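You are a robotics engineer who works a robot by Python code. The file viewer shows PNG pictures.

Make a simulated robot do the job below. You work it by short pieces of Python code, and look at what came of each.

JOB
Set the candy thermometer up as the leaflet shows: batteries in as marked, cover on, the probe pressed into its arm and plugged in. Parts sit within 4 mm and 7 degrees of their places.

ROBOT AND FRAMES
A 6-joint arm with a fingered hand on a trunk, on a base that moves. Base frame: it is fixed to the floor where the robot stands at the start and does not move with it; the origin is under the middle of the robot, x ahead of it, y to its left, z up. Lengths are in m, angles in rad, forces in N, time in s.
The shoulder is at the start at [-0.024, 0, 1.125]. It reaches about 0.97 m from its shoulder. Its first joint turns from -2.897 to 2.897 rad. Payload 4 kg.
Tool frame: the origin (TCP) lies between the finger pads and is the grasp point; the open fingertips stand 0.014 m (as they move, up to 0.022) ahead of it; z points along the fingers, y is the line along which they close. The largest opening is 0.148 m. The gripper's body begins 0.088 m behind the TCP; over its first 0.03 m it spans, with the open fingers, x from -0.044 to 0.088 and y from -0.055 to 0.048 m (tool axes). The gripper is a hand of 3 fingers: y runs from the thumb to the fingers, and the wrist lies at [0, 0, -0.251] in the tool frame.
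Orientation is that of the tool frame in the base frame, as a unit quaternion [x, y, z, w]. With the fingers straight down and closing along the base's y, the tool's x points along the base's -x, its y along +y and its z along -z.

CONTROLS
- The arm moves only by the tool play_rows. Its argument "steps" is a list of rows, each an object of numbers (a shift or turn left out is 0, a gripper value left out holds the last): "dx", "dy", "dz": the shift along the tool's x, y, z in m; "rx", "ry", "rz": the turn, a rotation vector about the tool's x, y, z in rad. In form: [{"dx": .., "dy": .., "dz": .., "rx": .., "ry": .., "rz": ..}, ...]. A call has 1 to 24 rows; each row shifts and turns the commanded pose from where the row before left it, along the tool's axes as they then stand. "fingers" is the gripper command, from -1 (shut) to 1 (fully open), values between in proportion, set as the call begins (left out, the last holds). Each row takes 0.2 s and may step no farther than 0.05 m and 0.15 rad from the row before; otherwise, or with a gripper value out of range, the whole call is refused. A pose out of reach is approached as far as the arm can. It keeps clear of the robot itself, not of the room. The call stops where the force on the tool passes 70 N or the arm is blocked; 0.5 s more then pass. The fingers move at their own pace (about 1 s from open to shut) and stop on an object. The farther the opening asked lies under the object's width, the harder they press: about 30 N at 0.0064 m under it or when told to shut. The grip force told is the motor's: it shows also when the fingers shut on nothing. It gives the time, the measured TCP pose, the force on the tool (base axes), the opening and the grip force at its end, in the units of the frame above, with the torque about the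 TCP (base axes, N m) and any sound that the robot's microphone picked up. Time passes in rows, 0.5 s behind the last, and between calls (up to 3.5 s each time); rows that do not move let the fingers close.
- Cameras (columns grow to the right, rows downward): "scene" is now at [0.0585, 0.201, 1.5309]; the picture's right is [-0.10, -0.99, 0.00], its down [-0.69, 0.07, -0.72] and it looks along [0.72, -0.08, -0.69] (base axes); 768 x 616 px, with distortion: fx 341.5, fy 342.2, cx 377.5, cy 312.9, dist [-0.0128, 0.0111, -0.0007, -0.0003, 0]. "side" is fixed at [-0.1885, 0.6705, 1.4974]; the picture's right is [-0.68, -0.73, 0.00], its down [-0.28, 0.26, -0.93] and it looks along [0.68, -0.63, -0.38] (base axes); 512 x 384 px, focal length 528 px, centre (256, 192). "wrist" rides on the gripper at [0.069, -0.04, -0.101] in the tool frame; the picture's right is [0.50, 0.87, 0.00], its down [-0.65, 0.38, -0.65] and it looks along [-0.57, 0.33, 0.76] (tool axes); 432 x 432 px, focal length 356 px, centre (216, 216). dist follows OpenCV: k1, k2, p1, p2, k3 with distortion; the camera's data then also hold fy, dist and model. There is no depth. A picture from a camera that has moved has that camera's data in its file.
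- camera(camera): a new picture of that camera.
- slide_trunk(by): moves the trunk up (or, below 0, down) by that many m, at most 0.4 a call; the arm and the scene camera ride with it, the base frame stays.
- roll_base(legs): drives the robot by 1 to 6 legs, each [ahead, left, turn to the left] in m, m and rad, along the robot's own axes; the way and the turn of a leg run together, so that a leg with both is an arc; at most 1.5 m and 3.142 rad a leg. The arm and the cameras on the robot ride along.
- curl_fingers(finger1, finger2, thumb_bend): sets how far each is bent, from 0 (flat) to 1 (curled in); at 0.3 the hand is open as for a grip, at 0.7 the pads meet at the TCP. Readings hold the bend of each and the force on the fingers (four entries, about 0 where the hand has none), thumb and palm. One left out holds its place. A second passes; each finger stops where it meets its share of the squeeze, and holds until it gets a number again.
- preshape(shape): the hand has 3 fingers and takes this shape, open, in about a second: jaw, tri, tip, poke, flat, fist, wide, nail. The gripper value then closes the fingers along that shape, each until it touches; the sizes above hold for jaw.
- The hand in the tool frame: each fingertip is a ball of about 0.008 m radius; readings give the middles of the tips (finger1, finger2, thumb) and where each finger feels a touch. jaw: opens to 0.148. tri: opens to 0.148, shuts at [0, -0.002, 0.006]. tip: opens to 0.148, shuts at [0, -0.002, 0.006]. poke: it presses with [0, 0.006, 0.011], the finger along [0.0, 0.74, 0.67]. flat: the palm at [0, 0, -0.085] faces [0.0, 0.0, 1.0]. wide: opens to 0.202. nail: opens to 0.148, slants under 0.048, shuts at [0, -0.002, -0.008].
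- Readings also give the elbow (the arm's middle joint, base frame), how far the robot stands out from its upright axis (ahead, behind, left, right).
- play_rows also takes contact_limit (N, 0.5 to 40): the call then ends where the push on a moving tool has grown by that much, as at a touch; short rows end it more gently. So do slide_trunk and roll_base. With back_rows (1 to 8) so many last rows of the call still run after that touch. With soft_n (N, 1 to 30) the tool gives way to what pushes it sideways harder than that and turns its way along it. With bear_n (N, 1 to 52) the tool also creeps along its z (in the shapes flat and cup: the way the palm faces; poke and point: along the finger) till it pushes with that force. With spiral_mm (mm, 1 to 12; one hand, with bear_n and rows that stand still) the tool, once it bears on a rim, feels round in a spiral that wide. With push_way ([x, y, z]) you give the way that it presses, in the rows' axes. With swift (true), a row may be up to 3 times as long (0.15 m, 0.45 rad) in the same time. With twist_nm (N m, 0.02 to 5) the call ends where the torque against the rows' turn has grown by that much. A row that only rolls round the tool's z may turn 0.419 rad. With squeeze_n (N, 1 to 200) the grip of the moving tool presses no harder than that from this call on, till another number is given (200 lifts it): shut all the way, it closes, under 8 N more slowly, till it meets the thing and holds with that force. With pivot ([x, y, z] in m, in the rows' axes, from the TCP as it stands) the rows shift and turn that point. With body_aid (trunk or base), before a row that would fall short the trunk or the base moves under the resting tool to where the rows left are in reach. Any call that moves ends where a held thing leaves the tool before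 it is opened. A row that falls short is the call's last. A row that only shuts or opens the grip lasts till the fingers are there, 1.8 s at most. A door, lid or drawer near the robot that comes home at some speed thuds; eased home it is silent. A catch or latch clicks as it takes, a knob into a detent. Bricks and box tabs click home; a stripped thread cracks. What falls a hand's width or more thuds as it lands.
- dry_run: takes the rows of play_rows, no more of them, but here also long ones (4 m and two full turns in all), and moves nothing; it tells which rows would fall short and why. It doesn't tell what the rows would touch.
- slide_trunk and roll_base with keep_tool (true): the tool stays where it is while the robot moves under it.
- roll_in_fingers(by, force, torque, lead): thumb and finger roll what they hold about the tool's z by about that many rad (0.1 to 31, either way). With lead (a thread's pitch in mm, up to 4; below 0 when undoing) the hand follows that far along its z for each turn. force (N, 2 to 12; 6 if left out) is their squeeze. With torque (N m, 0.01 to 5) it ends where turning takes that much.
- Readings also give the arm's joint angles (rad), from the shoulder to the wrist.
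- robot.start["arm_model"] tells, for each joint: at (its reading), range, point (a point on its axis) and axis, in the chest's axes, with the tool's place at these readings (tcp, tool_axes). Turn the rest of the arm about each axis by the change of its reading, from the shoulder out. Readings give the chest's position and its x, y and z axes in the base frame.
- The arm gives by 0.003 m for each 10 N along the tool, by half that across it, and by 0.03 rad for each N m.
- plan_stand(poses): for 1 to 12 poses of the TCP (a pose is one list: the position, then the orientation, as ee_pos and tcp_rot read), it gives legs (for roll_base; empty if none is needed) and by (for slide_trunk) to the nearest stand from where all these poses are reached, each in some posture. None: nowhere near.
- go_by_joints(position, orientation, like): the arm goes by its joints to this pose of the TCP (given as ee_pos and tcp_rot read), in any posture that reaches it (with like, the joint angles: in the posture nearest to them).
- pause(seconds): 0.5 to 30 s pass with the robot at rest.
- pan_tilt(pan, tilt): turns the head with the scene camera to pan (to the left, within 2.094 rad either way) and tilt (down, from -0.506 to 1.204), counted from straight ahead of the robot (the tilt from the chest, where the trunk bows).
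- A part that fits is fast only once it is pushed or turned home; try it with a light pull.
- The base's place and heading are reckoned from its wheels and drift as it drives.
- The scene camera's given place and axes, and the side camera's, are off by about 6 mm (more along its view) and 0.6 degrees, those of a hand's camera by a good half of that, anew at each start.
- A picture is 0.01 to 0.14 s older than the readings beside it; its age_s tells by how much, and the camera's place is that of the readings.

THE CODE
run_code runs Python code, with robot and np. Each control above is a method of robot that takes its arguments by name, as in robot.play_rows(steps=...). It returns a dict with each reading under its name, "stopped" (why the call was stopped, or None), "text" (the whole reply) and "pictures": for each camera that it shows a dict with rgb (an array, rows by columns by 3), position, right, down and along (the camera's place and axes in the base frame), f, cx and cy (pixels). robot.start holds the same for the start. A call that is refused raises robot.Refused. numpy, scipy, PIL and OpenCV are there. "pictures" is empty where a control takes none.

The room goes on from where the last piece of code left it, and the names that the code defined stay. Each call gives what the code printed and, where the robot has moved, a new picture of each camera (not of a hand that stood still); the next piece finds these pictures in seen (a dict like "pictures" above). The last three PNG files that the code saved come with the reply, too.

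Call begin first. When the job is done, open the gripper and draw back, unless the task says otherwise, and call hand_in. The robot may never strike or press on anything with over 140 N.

Request:
begin()

```text
The code runs in /workdir/runs/start0.
time: 0.0
ee_pos: [0.3089, -0.2865, 1.1764]
tcp_rot: [0.001, 1.0, 0.001, 0.0]
ft_force: [0.2, -1.3, -0.2]
moment: [0.01, -0.02, -0.03]
gripper_width: 0.148
grip_force: 0.1
shape: jaw
bend: [0.3, 0.3, 0.3]
finger forces: [0.1, 0.1, 0.1, 0.0, 0.1, 0.0]
fingertips: [[0.0709, 0.0407, 0.0059], [-0.0708, 0.0411, 0.0056], [0.0003, -0.0816, 0.0056]]
joint angles: [0.778, 0.066, 0.0, 1.696, 0.098, 1.286, -2.372]
elbow: [0.0688, -0.0462, 1.4891]
trunk travel left (down, up): [-0.275, 0.042]
robot x, y, heading: [0.0004, 0.0016, -0.005]
stands out: [0.392, 0.278, 0.343, 0.378]
chest position: [-0.0531, 0.0007, 1.1285]
chest axes: [[0.9912, 0.0, -0.1322], [0.0, 1.0, 0.0], [0.1322, 0.0, 0.9912]]
head pan, tilt: [-0.105, 0.761]
at 0 s; pictures: scene, wrist, side
```

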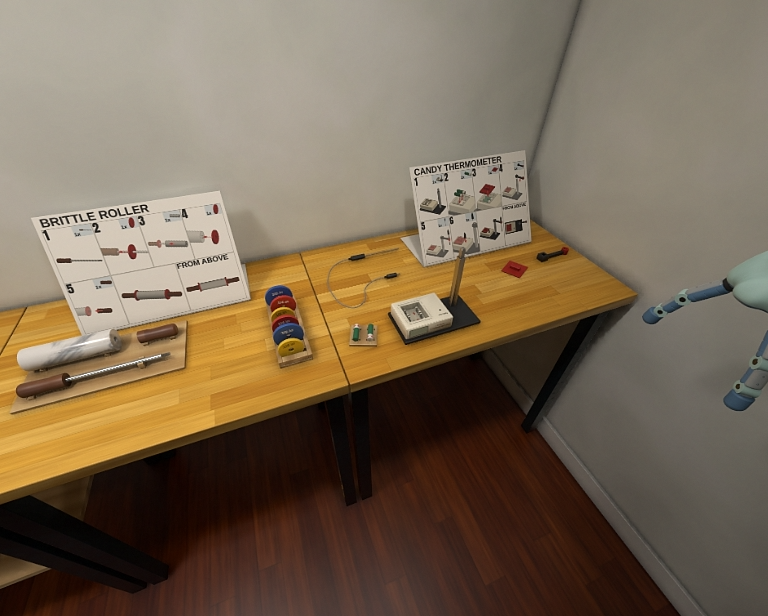

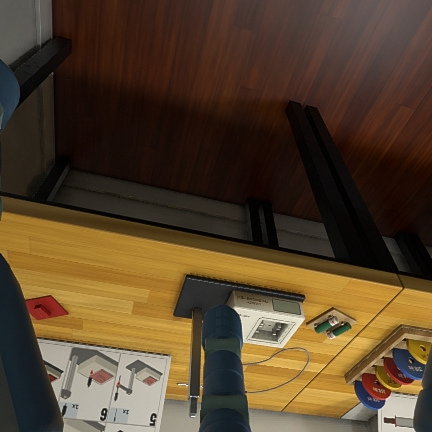

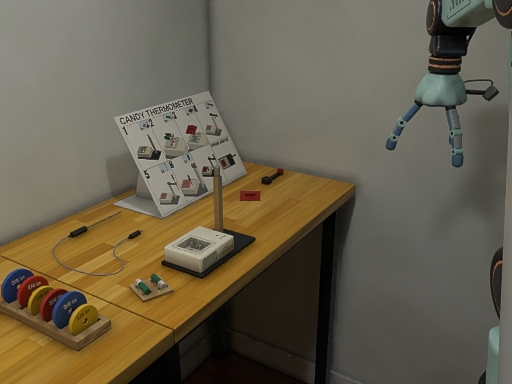

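```python
import cv2, json
from PIL import Image
print(robot.start.keys())
for k,v in robot.start.items():
    if k not in('pictures','text'): print(k,v)
for c,p in robot.start['pictures'].items():
    print(c,{k:(v if k!='rgb' else v.shape) for k,v in p.items()})
def crop(p,x0,y0,x1,y1,s=4,name='crop.png'):
    im=p['rgb'][y0:y1,x0:x1]
    im=cv2.resize(im,None,fx=s,fy=s,interpolation=cv2.INTER_CUBIC)
    Image.fromarray(im).save(name)
P=robot.start['pictures']
crop(P['scene'],390,140,590,290,6,'a.png')
crop(P['scene'],310,230,510,360,6,'b.png')
```

```text
dict_keys(['stopped', 'text', 'time', 'ee_pos', 'tcp_rot', 'ft_force', 'moment', 'gripper_width', 'grip_force', 'shape', 'bend', 'finger forces', 'fingertips', 'joint angles', 'elbow', 'trunk travel left (down, up)', 'robot x, y, heading', 'stands out', 'chest position', 'chest axes', 'head pan, tilt', 'pictures', 'arm_model'])
stopped None
time 0.0
ee_pos [0.3089, -0.2865, 1.1764]
tcp_rot [0.001, 1.0, 0.001, 0.0]
ft_force [0.2, -1.3, -0.2]
moment [0.01, -0.02, -0.03]
gripper_width 0.148
grip_force 0.1
shape jaw
bend [0.3, 0.3, 0.3]
finger forces [0.1, 0.1, 0.1, 0.0, 0.1, 0.0]
fingertips [[0.0709, 0.0407, 0.0059], [-0.0708, 0.0411, 0.0056], [0.0003, -0.0816, 0.0056]]
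joint angles [0.778, 0.066, 0.0, 1.696, 0.098, 1.286, -2.372]
elbow [0.0688, -0.0462, 1.4891]
trunk travel left (down, up) [-0.275, 0.042]
robot x, y, heading [0.0004, 0.0016, -0.005]
stands out [0.392, 0.278, 0.343, 0.378]
chest position [-0.0531, 0.0007, 1.1285]
chest axes [[0.9912, 0.0, -0.1322], [0.0, 1.0, 0.0], [0.1322, 0.0, 0.9912]]
head pan, tilt [-0.105, 0.761]
arm_model {'at': [0.77824, 0.06545, 0.0, 1.69594, 0.09721, 1.28631, -2.37225], 'range': [[-2.86234, 2.86234], [-1.46608, 2.05949], [0.0, 0.0], [0.03491, 2.56563], [-2.86234, 2.86234], [-2.00713, 2.00713], [-3.00197, 3.00197]], 'point': [[0.03, 0.0, -0.1675], [0.03, 0.0, 0.0], [0.0352, -0.0052, 0.1121], [0.0745, -0.0438, 0.3711], [0.1569, -0.1251, 0.3875], [0.3212, -0.2871, 0.343], [0.3305, -0.2871, 0.2736]], 'axis': [[0.0, 0.0, -1.0], [0.7021, 0.7121, 0.0], [0.0, 0.0, 0.0], [0.7021, 0.7121, 0.0], [0.6992, -0.6894, -0.1894], [0.7118, 0.6958, 0.0954], [0.1329, -0.0001, -0.9911]], 'slides': [False, False, False, False, False, False, False], 'tcp': [0.3545, -0.2872, 0.0945], 'tool_axes': [[-0.9911, -0.0002, -0.1329], [-0.0002, 1.0, -0.0001], [0.1329, -0.0001, -0.9911]]}
scene {'position': array([0.0585, 0.201 , 1.5309]), 'right': array([-0.1039, -0.9946,  0.    ]), 'down': array([-0.6863,  0.0717, -0.7238]), 'along': array([ 0.7198, -0.0752, -0.6901]), 'f': 341.5, 'cx': 377.5, 'cy': 312.9, 'fy': 342.2, 'dist': array([-0.0128,  0.0111, -0.0007, -0.0003,  0.    ]), 'model': 'radial', 'age_s': 0.039, 'rgb': (616, 768, 3)}
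wrist {'position': array([ 0.2404, -0.325 ,  1.2767]), 'right': array([-0.4998,  0.8661,  0.0012]), 'down': array([0.6555, 0.3773, 0.6541]), 'along': array([ 0.5662,  0.3278, -0.7564]), 'f': 355.9, 'cx': 216.0, 'cy': 216.0, 'age_s': 0.021, 'rgb': (432, 432, 3)}
side {'position': array([-0.1885,  0.6705,  1.4974]), 'right': array([-0.6799, -0.7333,  0.    ]), 'down': array([-0.2785,  0.2581, -0.9251]), 'along': array([ 0.6784, -0.6289, -0.3797]), 'f': 527.5, 'cx': 256.0, 'cy': 192.0, 'age_s': 0.091, 'rgb': (384, 512, 3)}
at 0 s; pictures: a.png, b.png
```

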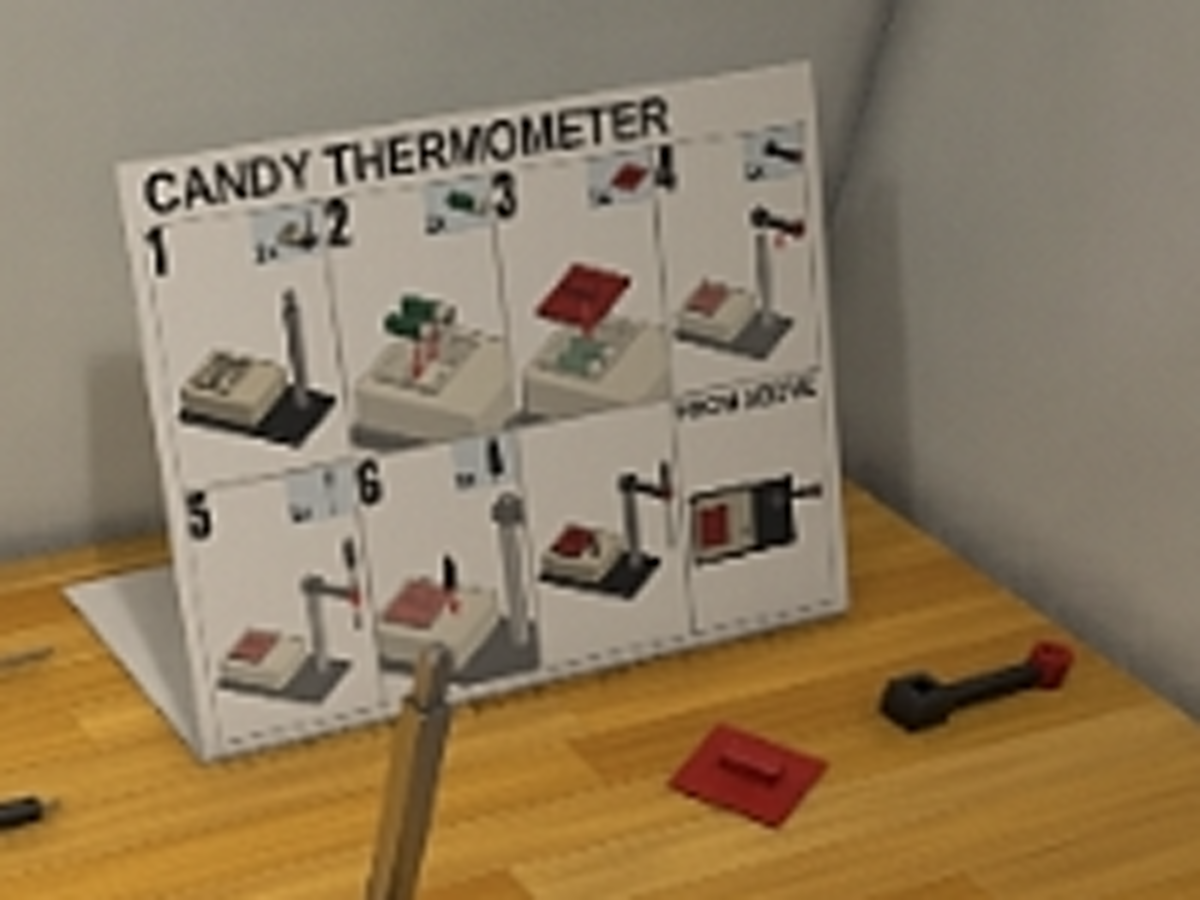

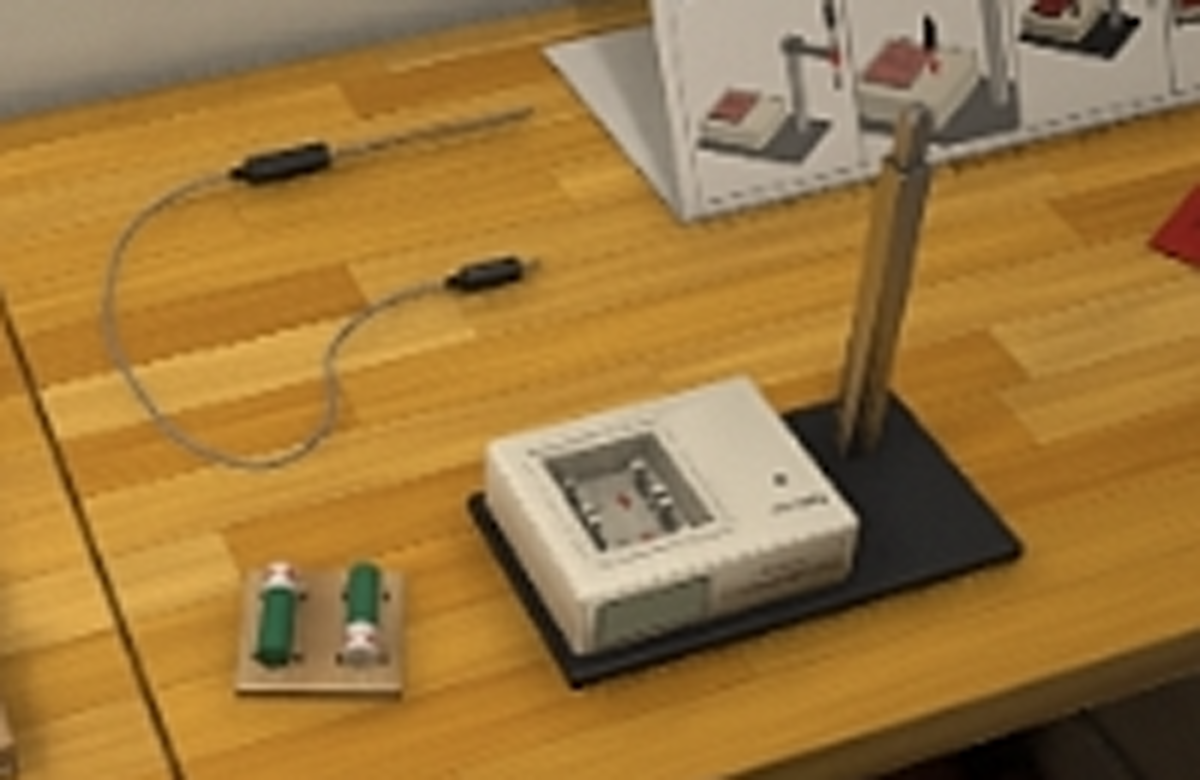

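```python
from scipy.spatial.transform import Rotation as Rot
np.set_printoptions(precision=4,suppress=True,linewidth=160)
def Kd(p):
    K=np.array([[p['f'],0,p['cx']],[0,p.get('fy',p['f']),p['cy']],[0,0,1.]])
    return K,np.array(p.get('dist',np.zeros(5)),float)
def Rc(p):
    M=np.array([p['right'],p['down'],p['along']],float).T
    u,s,vt=np.linalg.svd(M); return u@vt
def ray(p,u,v):
    K,d=Kd(p)
    n=cv2.undistortPoints(np.array([[[u,v]]],float),K,d)[0,0]
    r=Rc(p)@np.array([n[0],n[1],1]); return np.array(p['position'],float),r/np.linalg.norm(r)
def onz(p,u,v,z):
    o,r=ray(p,u,v); return o+r*(z-o[2])/r[2]
def proj(p,X):
    K,d=Kd(p); X=np.atleast_2d(X).astype(float)
    Xc=(X-np.array(p['position']))@Rc(p)
    uv,_=cv2.projectPoints(Xc,np.zeros(3),np.zeros(3),K,d); return uv[:,0]
def tri(*obs):
    A=np.zeros((3,3));b=np.zeros(3);rs=[]
    for p,u,v in obs:
        o,r=ray(p,u,v);M=np.eye(3)-np.outer(r,r);A+=M;b+=M@o;rs.append((o,M))
    X=np.linalg.solve(A,b); return X,[round(float(np.linalg.norm(M@(X-o))),4) for o,M in rs]
sc,sd,wr=P['scene'],P['side'],P['wrist']
print('cover',tri((sc,514.7,268.5),(sd,250,195.5),(wr,45,307)))
print('post top',tri((sc,462.5,249),(sd,217,168)))
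print('table corner',tri((sc,638,294),(sd,355,184)))
print('seam front',tri((sc,349,385),(sd,174,331),(wr,403,288)))
print('probe handle',tri((sc,357,257),(sd,78,231.5)))
print('plug',tri((sc,391,275.7),(sd,135,235)))
print('plate corner',tri((sc,406,344),(sd,202,277)),tri((sc,480,321.5),(sd,255,239)))
crop(sd,0,80,360,320,4,'a.png')
```

```text
cover (array([ 0.8987, -0.3215,  0.8805]), [0.0073, 0.0066, 0.0028])
post top (array([ 0.7606, -0.0838,  1.0614]), [0.0039, 0.0039])
table corner (array([ 0.7573, -0.6546,  0.8684]), [0.0074, 0.0074])
seam front (array([0.5172, 0.2226, 0.8764]), [0.0057, 0.0034, 0.003])
probe handle (array([1.0256, 0.1716, 0.8772]), [0.0054, 0.0054])
plug (array([0.9124, 0.071 , 0.8755]), [0.0044, 0.0044])
plate corner (array([0.6247, 0.0722, 0.8794]), [0.006, 0.006]) (array([ 0.6861, -0.1427,  0.8751]), [0.0051, 0.0051])
at 0 s; pictures: a.png
```

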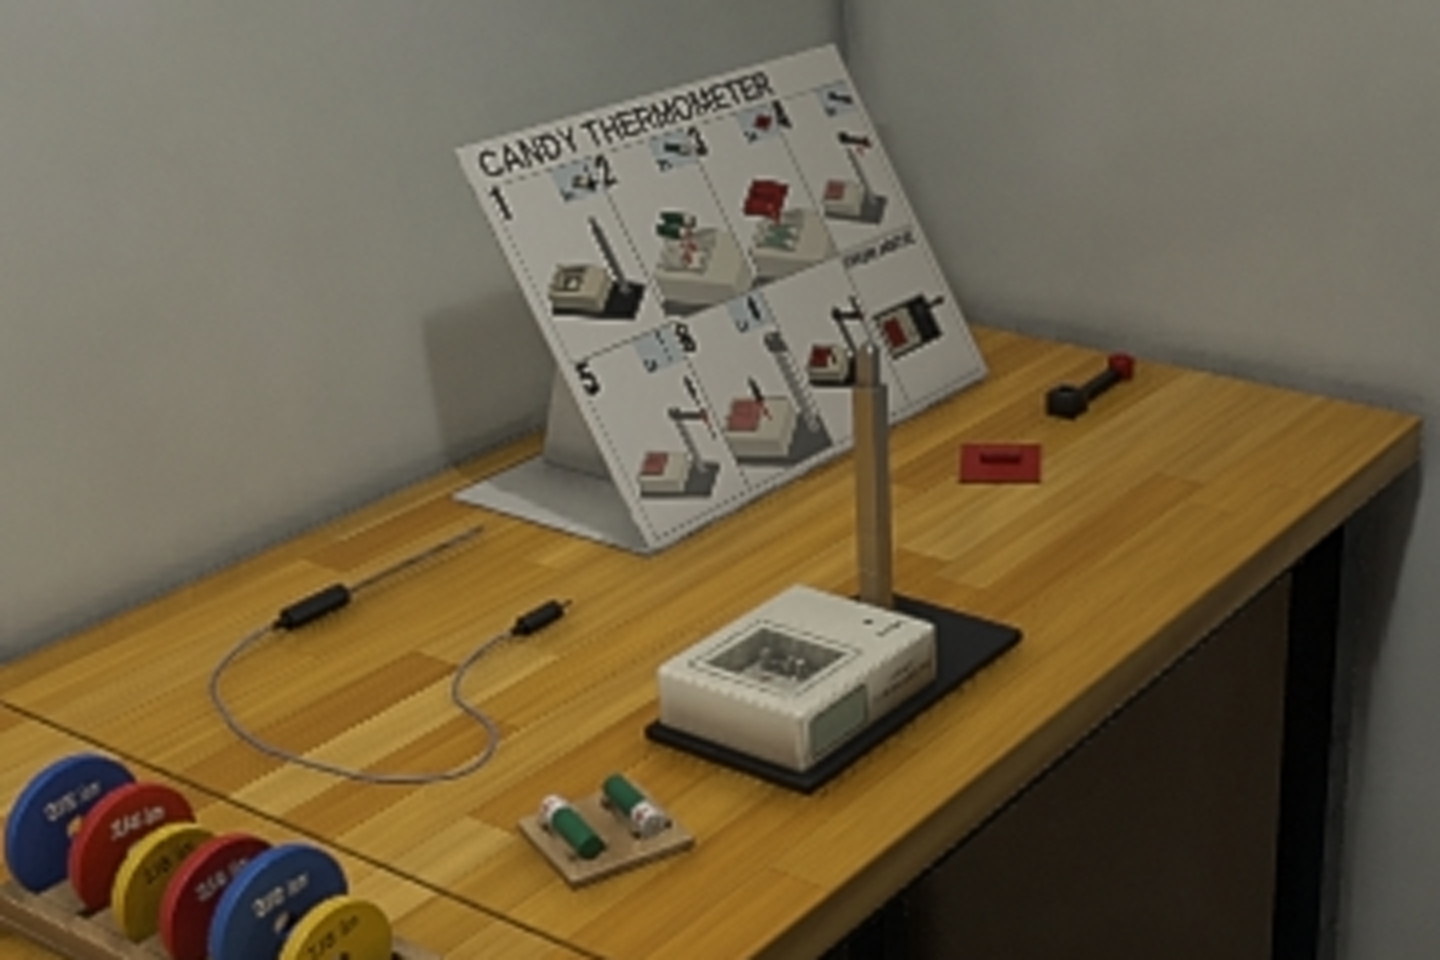

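```python
r=robot.pan_tilt(pan=-0.6,tilt=1.2)
print(r['text'])
print(robot.plan_stand(poses=[[1.03,0.17,0.885,0,1,0,0],[0.66,0.17,0.885,0,1,0,0],[0.70,0.0,0.93,0,1,0,0]])['text'])
print(robot.plan_stand(poses=[[0.93,-0.46,0.885,0,1,0,0],[0.9,-0.32,0.885,0,1,0,0],[0.70,0.0,0.93,0,1,0,0],[0.76,-0.08,1.1,0,1,0,0]])['text'])
```

```text
time: 1.3
ee_pos: [0.3089, -0.2866, 1.1764]
tcp_rot: [0.001, 1.0, 0.001, 0.0]
ft_force: [0.1, 0.7, 0.2]
moment: [0.01, -0.04, -0.02]
gripper_width: 0.148
grip_force: 0.1
shape: jaw
bend: [0.3, 0.3, 0.3]
finger forces: [0.1, 0.0, 0.1, 0.0, 0.0, 0.1]
fingertips: [[0.0709, 0.0407, 0.0059], [-0.0708, 0.0411, 0.0056], [0.0003, -0.0816, 0.0056]]
joint angles: [0.778, 0.066, 0.0, 1.696, 0.098, 1.286, -2.372]
elbow: [0.0688, -0.0462, 1.4891]
trunk travel left (down, up): [-0.275, 0.042]
robot x, y, heading: [0.0004, 0.0016, -0.005]
stands out: [0.392, 0.278, 0.344, 0.378]
chest position: [-0.0531, 0.0007, 1.1285]
chest axes: [[0.9912, 0.0, -0.1322], [0.0, 1.0, 0.0], [0.1322, 0.0, 0.9912]]
head pan, tilt: [-0.599, 1.197]
legs: [[0.6, -0.15, 0.0], [0.0, 0.0, 0.262]]
by: -0.2
legs: [[0.45, -0.225, 0.0]]
by: 0.0
at 1 s; pictures: scene, wrist, side
```

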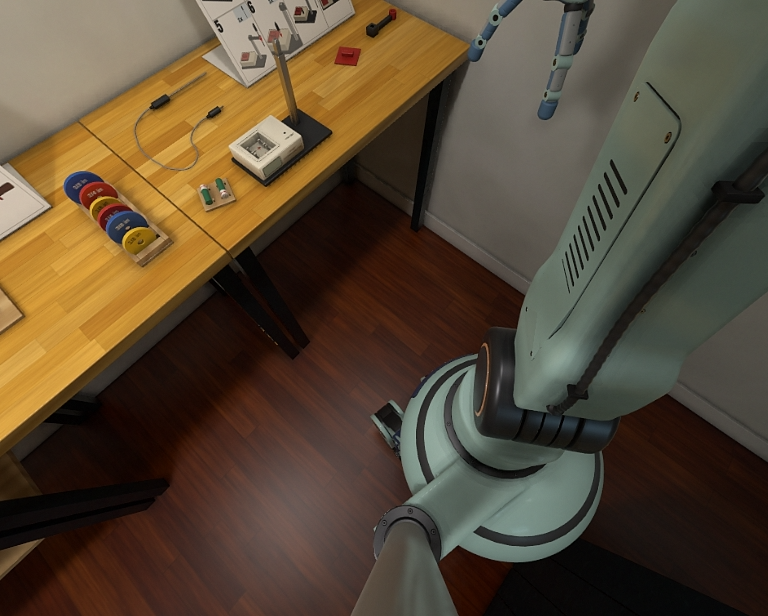

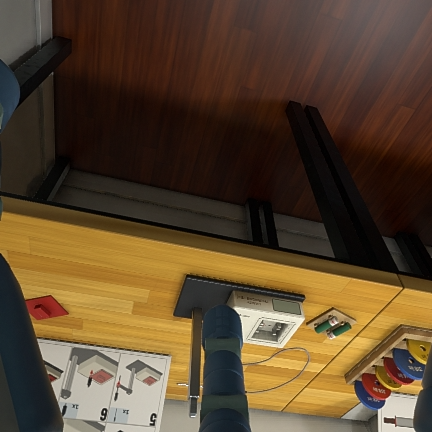

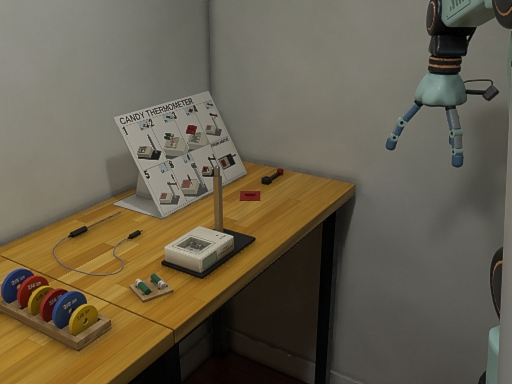

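```python
r=robot.pan_tilt(pan=-0.3,tilt=0.9)
r=robot.roll_base(legs=[[0.285,-0.181,0],[0,0,0.272]])
print(r['text'])
```

```text
time: 5.8
ee_pos: [0.6628, -0.3754, 1.1773]
tcp_rot: [-0.135, 0.991, 0.0, 0.0]
ft_force: [0.6, 0.2, 0.0]
moment: [0.02, 0.01, 0.01]
gripper_width: 0.148
grip_force: 0.0
shape: jaw
bend: [0.3, 0.3, 0.3]
finger forces: [0.0, 0.0, 0.1, 0.0, 0.1, 0.1]
fingertips: [[0.0709, 0.0407, 0.0059], [-0.0708, 0.0411, 0.0056], [0.0003, -0.0816, 0.0056]]
joint angles: [0.778, 0.066, 0.0, 1.696, 0.096, 1.286, -2.372]
elbow: [0.3648, -0.2064, 1.4838]
trunk travel left (down, up): [-0.275, 0.042]
robot x, y, heading: [0.287, -0.1835, 0.27]
stands out: [0.392, 0.278, 0.352, 0.378]
chest position: [0.2345, -0.1955, 1.13]
chest axes: [[0.955, 0.2654, -0.1321], [-0.2678, 0.9635, -0.0002], [0.1272, 0.0356, 0.9912]]
head pan, tilt: [-0.3, 0.901]
at 6 s; pictures: scene, wrist, side
```

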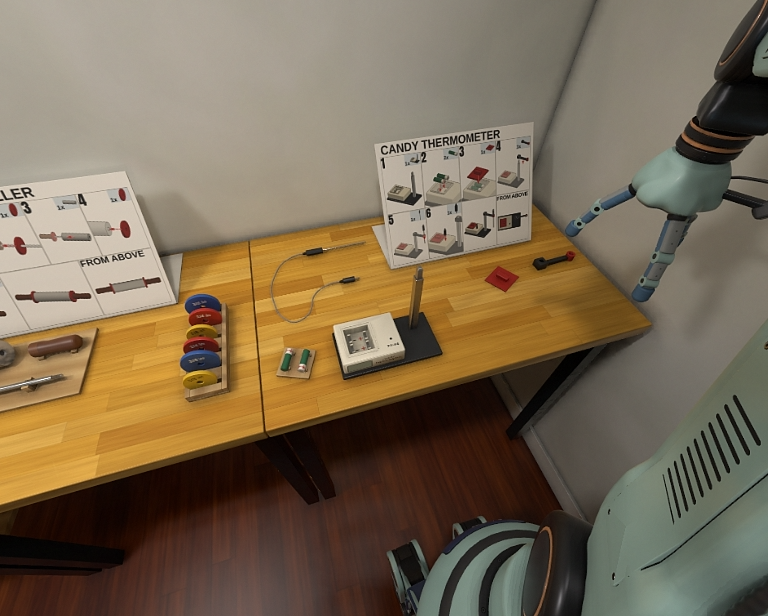

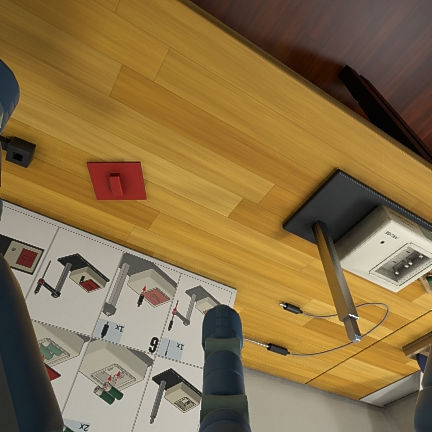

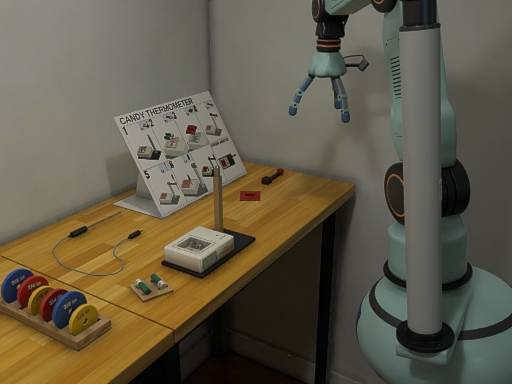

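```python
from scipy.optimize import least_squares
S=r
def upd(r):
    global S
    S=r; return r
def pose(r=None):
    r=r or S
    return np.array(r['ee_pos'],float),Rot.from_quat(r['tcp_rot']).as_matrix()
def brief(r=None):
    r=r or S
    p,R=pose(r)
    print('t',r['time'],'p',p,'z',R[:,2].round(3),'y',R[:,1].round(3),'F',r['ft_force'],'M',r['moment'],'w',r['gripper_width'],'g',r['grip_force'],'stop',r['stopped'],'q',r['joint angles'])
    extra=[l for l in r['text'].split('\n') if not any(l.startswith(k) for k in ['time','ee_pos','tcp_rot','ft_force','moment','gripper_width','grip_force','shape','bend','finger forces','fingertips','joint angles','elbow','trunk travel','robot x','stands out','chest','head pan'])]
    if extra: print('   ',' | '.join(extra))
def fing(r=None):
    r=r or S
    print('bend',r['bend'],'ff',r['finger forces'],'tips',r['fingertips'])
def mkrows(p0,R0,p1,R1,step=0.03,rstep=0.1,nmin=1):
    rv=Rot.from_matrix(R0.T@R1).as_rotvec()
    n=int(max(nmin,np.ceil(np.linalg.norm(p1-p0)/step),np.ceil(np.linalg.norm(rv)/rstep)))
    rows=[];R=R0.copy()
    for i in range(n):
        d=R.T@((p1-p0)/n)
        rows.append(dict(zip(['dx','dy','dz','rx','ry','rz'],[float(x) for x in list(d)+list(rv/n)])))
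        R=R@Rot.from_rotvec(rv/n).as_matrix()
    return rows
def move(p1=None,R1=None,step=0.03,rstep=0.1,q=False,nmin=1,**kw):
    p0,R0=pose()
    p1=p0 if p1 is None else np.array(p1,float); R1=R0 if R1 is None else R1
    rows=mkrows(p0,R0,p1,R1,step,rstep,nmin)
    for i in range(0,len(rows),24):
        r=upd(robot.play_rows(steps=rows[i:i+24],**kw))
        if r['stopped']: break
    if not q: brief()
    return r
def dry(p1,R1):
    p0,R0=pose()
    rows=mkrows(p0,R0,np.array(p1,float),R1,0.05,0.15)
    if len(rows)>24: rows=mkrows(p0,R0,np.array(p1,float),R1,10,10,24)
    return robot.dry_run(steps=rows)['text']
H=0.27
Nn=np.array([np.cos(H),np.sin(H),0]);Tt=np.array([-np.sin(H),np.cos(H),0]);Z=np.array([0,0,1.])
def W(n,t,z): return n*Nn+t*Tt+z*Z
def toW(p): p=np.array(p); return np.array([p@Nn,p@Tt,p[2]])
def Rz(a): return Rot.from_rotvec([0,0,a]).as_matrix()
def Rax(ax,a): ax=np.array(ax,float); return Rot.from_rotvec(ax/np.linalg.norm(ax)*a).as_matrix()
RD=np.diag([-1.,1,-1])
def Rdown(yaw): return Rz(yaw)@RD
AM=robot.start['arm_model']
JI=[0,1,3,4,5,6]
def fk(q,chest=None):
    c=chest or S
    Rm=np.eye(3);t=np.zeros(3);pts=[]
    for i in range(7):
        if i==2: pts.append(None);continue
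        a=np.array(AM['axis'][i]);pt=np.array(AM['point'][i])
        pts.append(Rm@pt+t)
        Ri=Rax(a,q[i]-AM['at'][i])
        t=Rm@(pt-Ri@pt)+t; Rm=Rm@Ri
    C=np.array(c['chest axes']).T;cp=np.array(c['chest position'])
    return cp+C@(Rm@np.array(AM['tcp'])+t),C@Rm@np.array(AM['tool_axes']).T,[None if x is None else cp+C@x for x in pts]
def ik(p,R,q0=None,chest=None):
    q0=np.array(S['joint angles'] if q0 is None else q0,float)
    lo=np.array([AM['range'][i][0] for i in JI]);hi=np.array([AM['range'][i][1] for i in JI])
    def f(x):
        q=np.zeros(7);q[JI]=x;pp,RR,_=fk(q,chest)
        return np.r_[pp-p,0.2*Rot.from_matrix(R.T@RR).as_rotvec()]
    s=least_squares(f,np.clip(q0[JI],lo+1e-3,hi-1e-3),bounds=(lo,hi))
    q=np.zeros(7);q[JI]=s.x
    return q,float(np.linalg.norm(s.fun))
print(fk(S['joint angles'])[:2],pose())
sc=seen['scene'];sd=seen['side']
for nm,a,b in [('TL',(374,145),(114,117)),('TR',(533,122),(208,91)),('BL',(391,268),(162,218)),('BR',(531,240),(246,174))]:
    X,e=tri((sc,*a),(sd,*b));print(nm,toW(X),e)
# camera in tool
p,R=pose(robot.start);w=P['wrist']
CAMP=R.T@(w['position']-p);CAMR=R.T@Rc(w);print(CAMP,CAMR)
```

```text
(array([ 0.6619, -0.375 ,  1.1766]), array([[-0.9633, -0.2683,  0.    ],
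       [-0.2682,  0.9634, -0.0009],
       [ 0.0002, -0.0008, -0.9999]])) (array([ 0.6628, -0.3754,  1.1773]), array([[-0.9636, -0.2675,  0.    ],
       [-0.2675,  0.9636,  0.    ],
       [-0.    ,  0.    , -1.    ]]))
TL [ 1.0606 -0.2964  1.1368] [0.0055, 0.0055]
TR [ 1.0715 -0.7397  1.1305] [0.0054, 0.0054]
BL [ 0.9117 -0.2966  0.8717] [0.0056, 0.0056]
BR [ 0.9136 -0.7361  0.8622] [0.0083, 0.0083]
[ 0.0684 -0.0384 -0.1004] [[ 0.5015 -0.6548 -0.5655]
 [ 0.8651  0.38    0.3274]
 [ 0.0005 -0.6534  0.757 ]]
at 6 s; pictures: none, as the robot has not moved
```

```python
def campose(c,target,downhint):
    a=np.array(target,float)-c;a/=np.linalg.norm(a)
    d=np.array(downhint,float);d=d-a*(a@d);d/=np.linalg.norm(d)
    Rw=np.array([np.cross(d,a),d,a]).T
    R=Rw@CAMR.T
    return c-R@CAMP,R
def snap(c='wrist'):
    r=robot.camera(camera=c); return r['pictures'][c]
def save(p,name,s=2.5,rot=0,box=None,gamma=1.0):
    im=p['rgb']
    if box: im=im[box[1]:box[3],box[0]:box[2]]
    if gamma!=1: im=(255*(im/255.)**gamma).astype(np.uint8)
    im=cv2.resize(im,None,fx=s,fy=s,interpolation=cv2.INTER_CUBIC)
    Image.fromarray(np.rot90(im,rot).copy()).save(name)
p1,R1=campose(W(0.74,-0.42,1.21),W(1.03,-0.42,1.1),Z)
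print(toW(p1),ik(p1,R1));print(dry(p1,R1))
move(p1,R1)
L1=snap();save(L1,'a.png',3,2)
```

```text
[ 0.8568 -0.421   1.1591] (array([ 0.3318,  0.3875,  0.    ,  1.3229,  0.259 ,  0.8459, -1.4901]), 4.031880342923164e-09)
every row is in reach
fingertips at the last pose, as now bent (base frame): [[0.887, -0.117, 1.133], [1.01, -0.157, 1.192], [0.925, -0.254, 1.133]]
t 8.6 p [ 0.9358 -0.176   1.158 ] z [ 0.456  0.128 -0.881] y [0.192 0.952 0.238] F [-0.2, 0.0, 0.0] M [0.0, 0.01, -0.02] w 0.148 g 0.1 stop None q [0.328, 0.386, 0.0, 1.326, 0.253, 0.848, -1.484]
    joints allow a turn about the tool's z of: [4.363, -1.396]
at 9 s; pictures: scene, wrist, side, a.png
```

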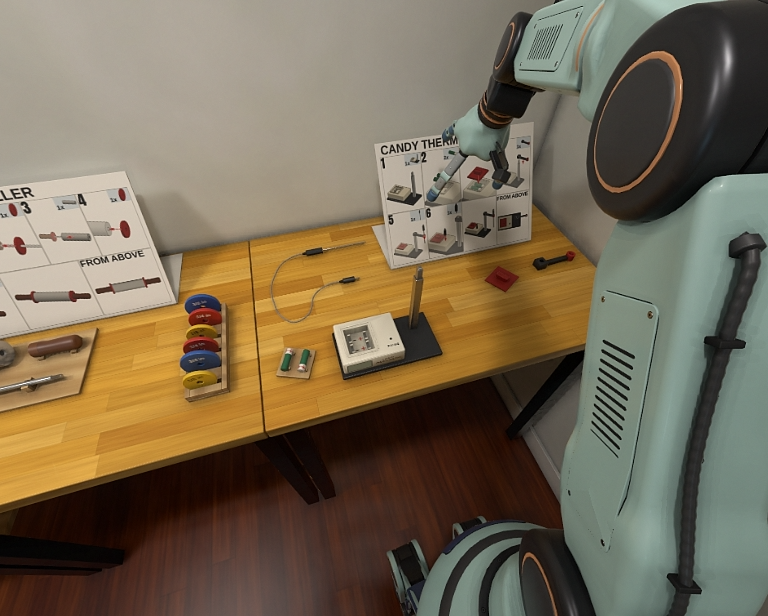

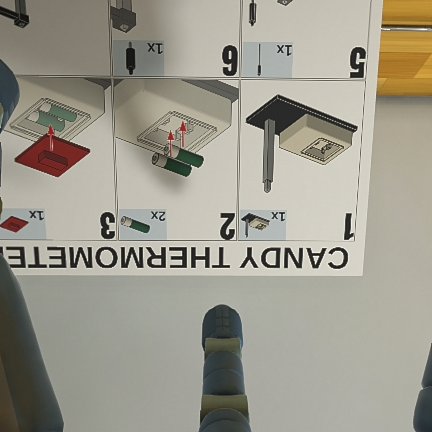

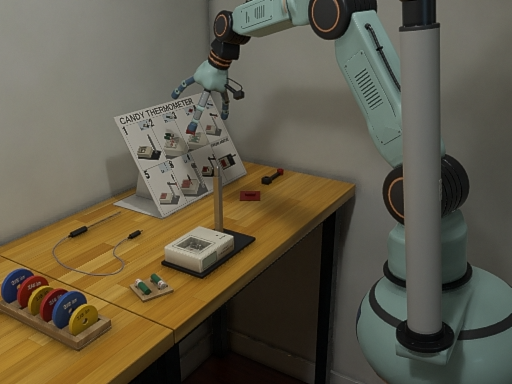

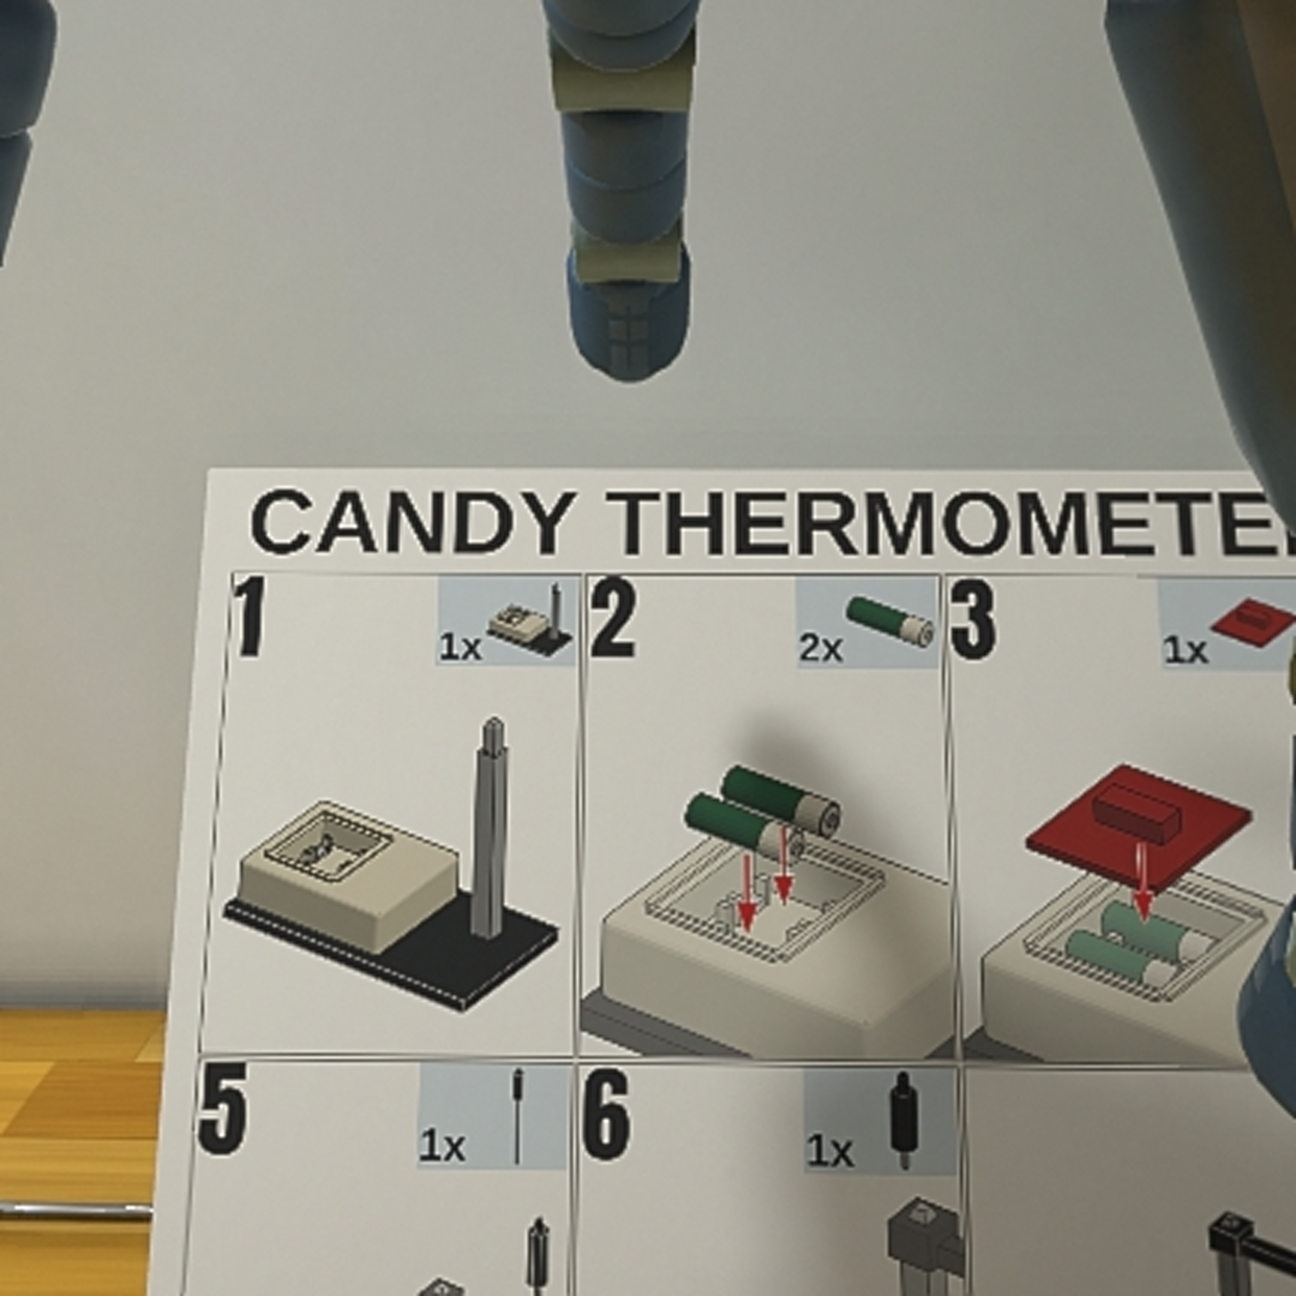

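```python
p1,R1=campose(W(0.76,-0.60,1.19),W(1.03,-0.62,1.09),Z)
move(p1,R1);L2=snap();save(L2,'a.png',3,2)
p1,R1=campose(W(0.76,-0.61,1.13),W(0.98,-0.62,1.0),Z);print(toW(p1))
move(p1,R1);L3=snap();save(L3,'b.png',4,2,box=(40,0,432,300))
p1,R1=campose(W(0.76,-0.42,1.15),W(0.98,-0.41,1.0),Z);print(toW(p1))
move(p1,R1);L4=snap();save(L4,'c.png',4,2,box=(20,0,412,300))
```

```text
t 10.5 p [ 1.0083 -0.3544  1.14  ] z [ 0.475  0.096 -0.875] y [0.26  0.934 0.244] F [-0.7, -0.5, 0.2] M [0.01, 0.0, 0.02] w 0.148 g 0.0 stop None q [0.599, 0.737, 0.0, 0.789, 0.358, 1.077, -1.649]
    joints allow a turn about the tool's z of: [4.538, -1.222]
[ 0.8663 -0.6158  1.06  ]
t 11.5 p [ 1.0004 -0.3638  1.0599] z [ 0.317  0.074 -0.946] y [0.27  0.949 0.164] F [-0.4, 0.1, -0.2] M [0.01, 0.0, 0.0] w 0.148 g 0.0 stop None q [0.579, 0.897, 0.0, 0.658, 0.25, 1.194, -1.621]
    joints allow a turn about the tool's z of: [4.538, -1.396]
[ 0.8616 -0.4164  1.0732]
t 13.3 p [ 0.9418 -0.1695  1.0725] z [ 0.245  0.074 -0.967] y [0.189 0.974 0.123] F [-0.5, -0.1, -0.6] M [-0.03, -0.02, -0.02] w 0.148 g 0.1 stop None q [0.286, 0.593, 0.0, 1.152, 0.133, 1.023, -1.424]
    joints allow a turn about the tool's z of: [4.363, -1.571]
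at 13 s; pictures: scene, wrist, side, a.png, b.png, c.png
```

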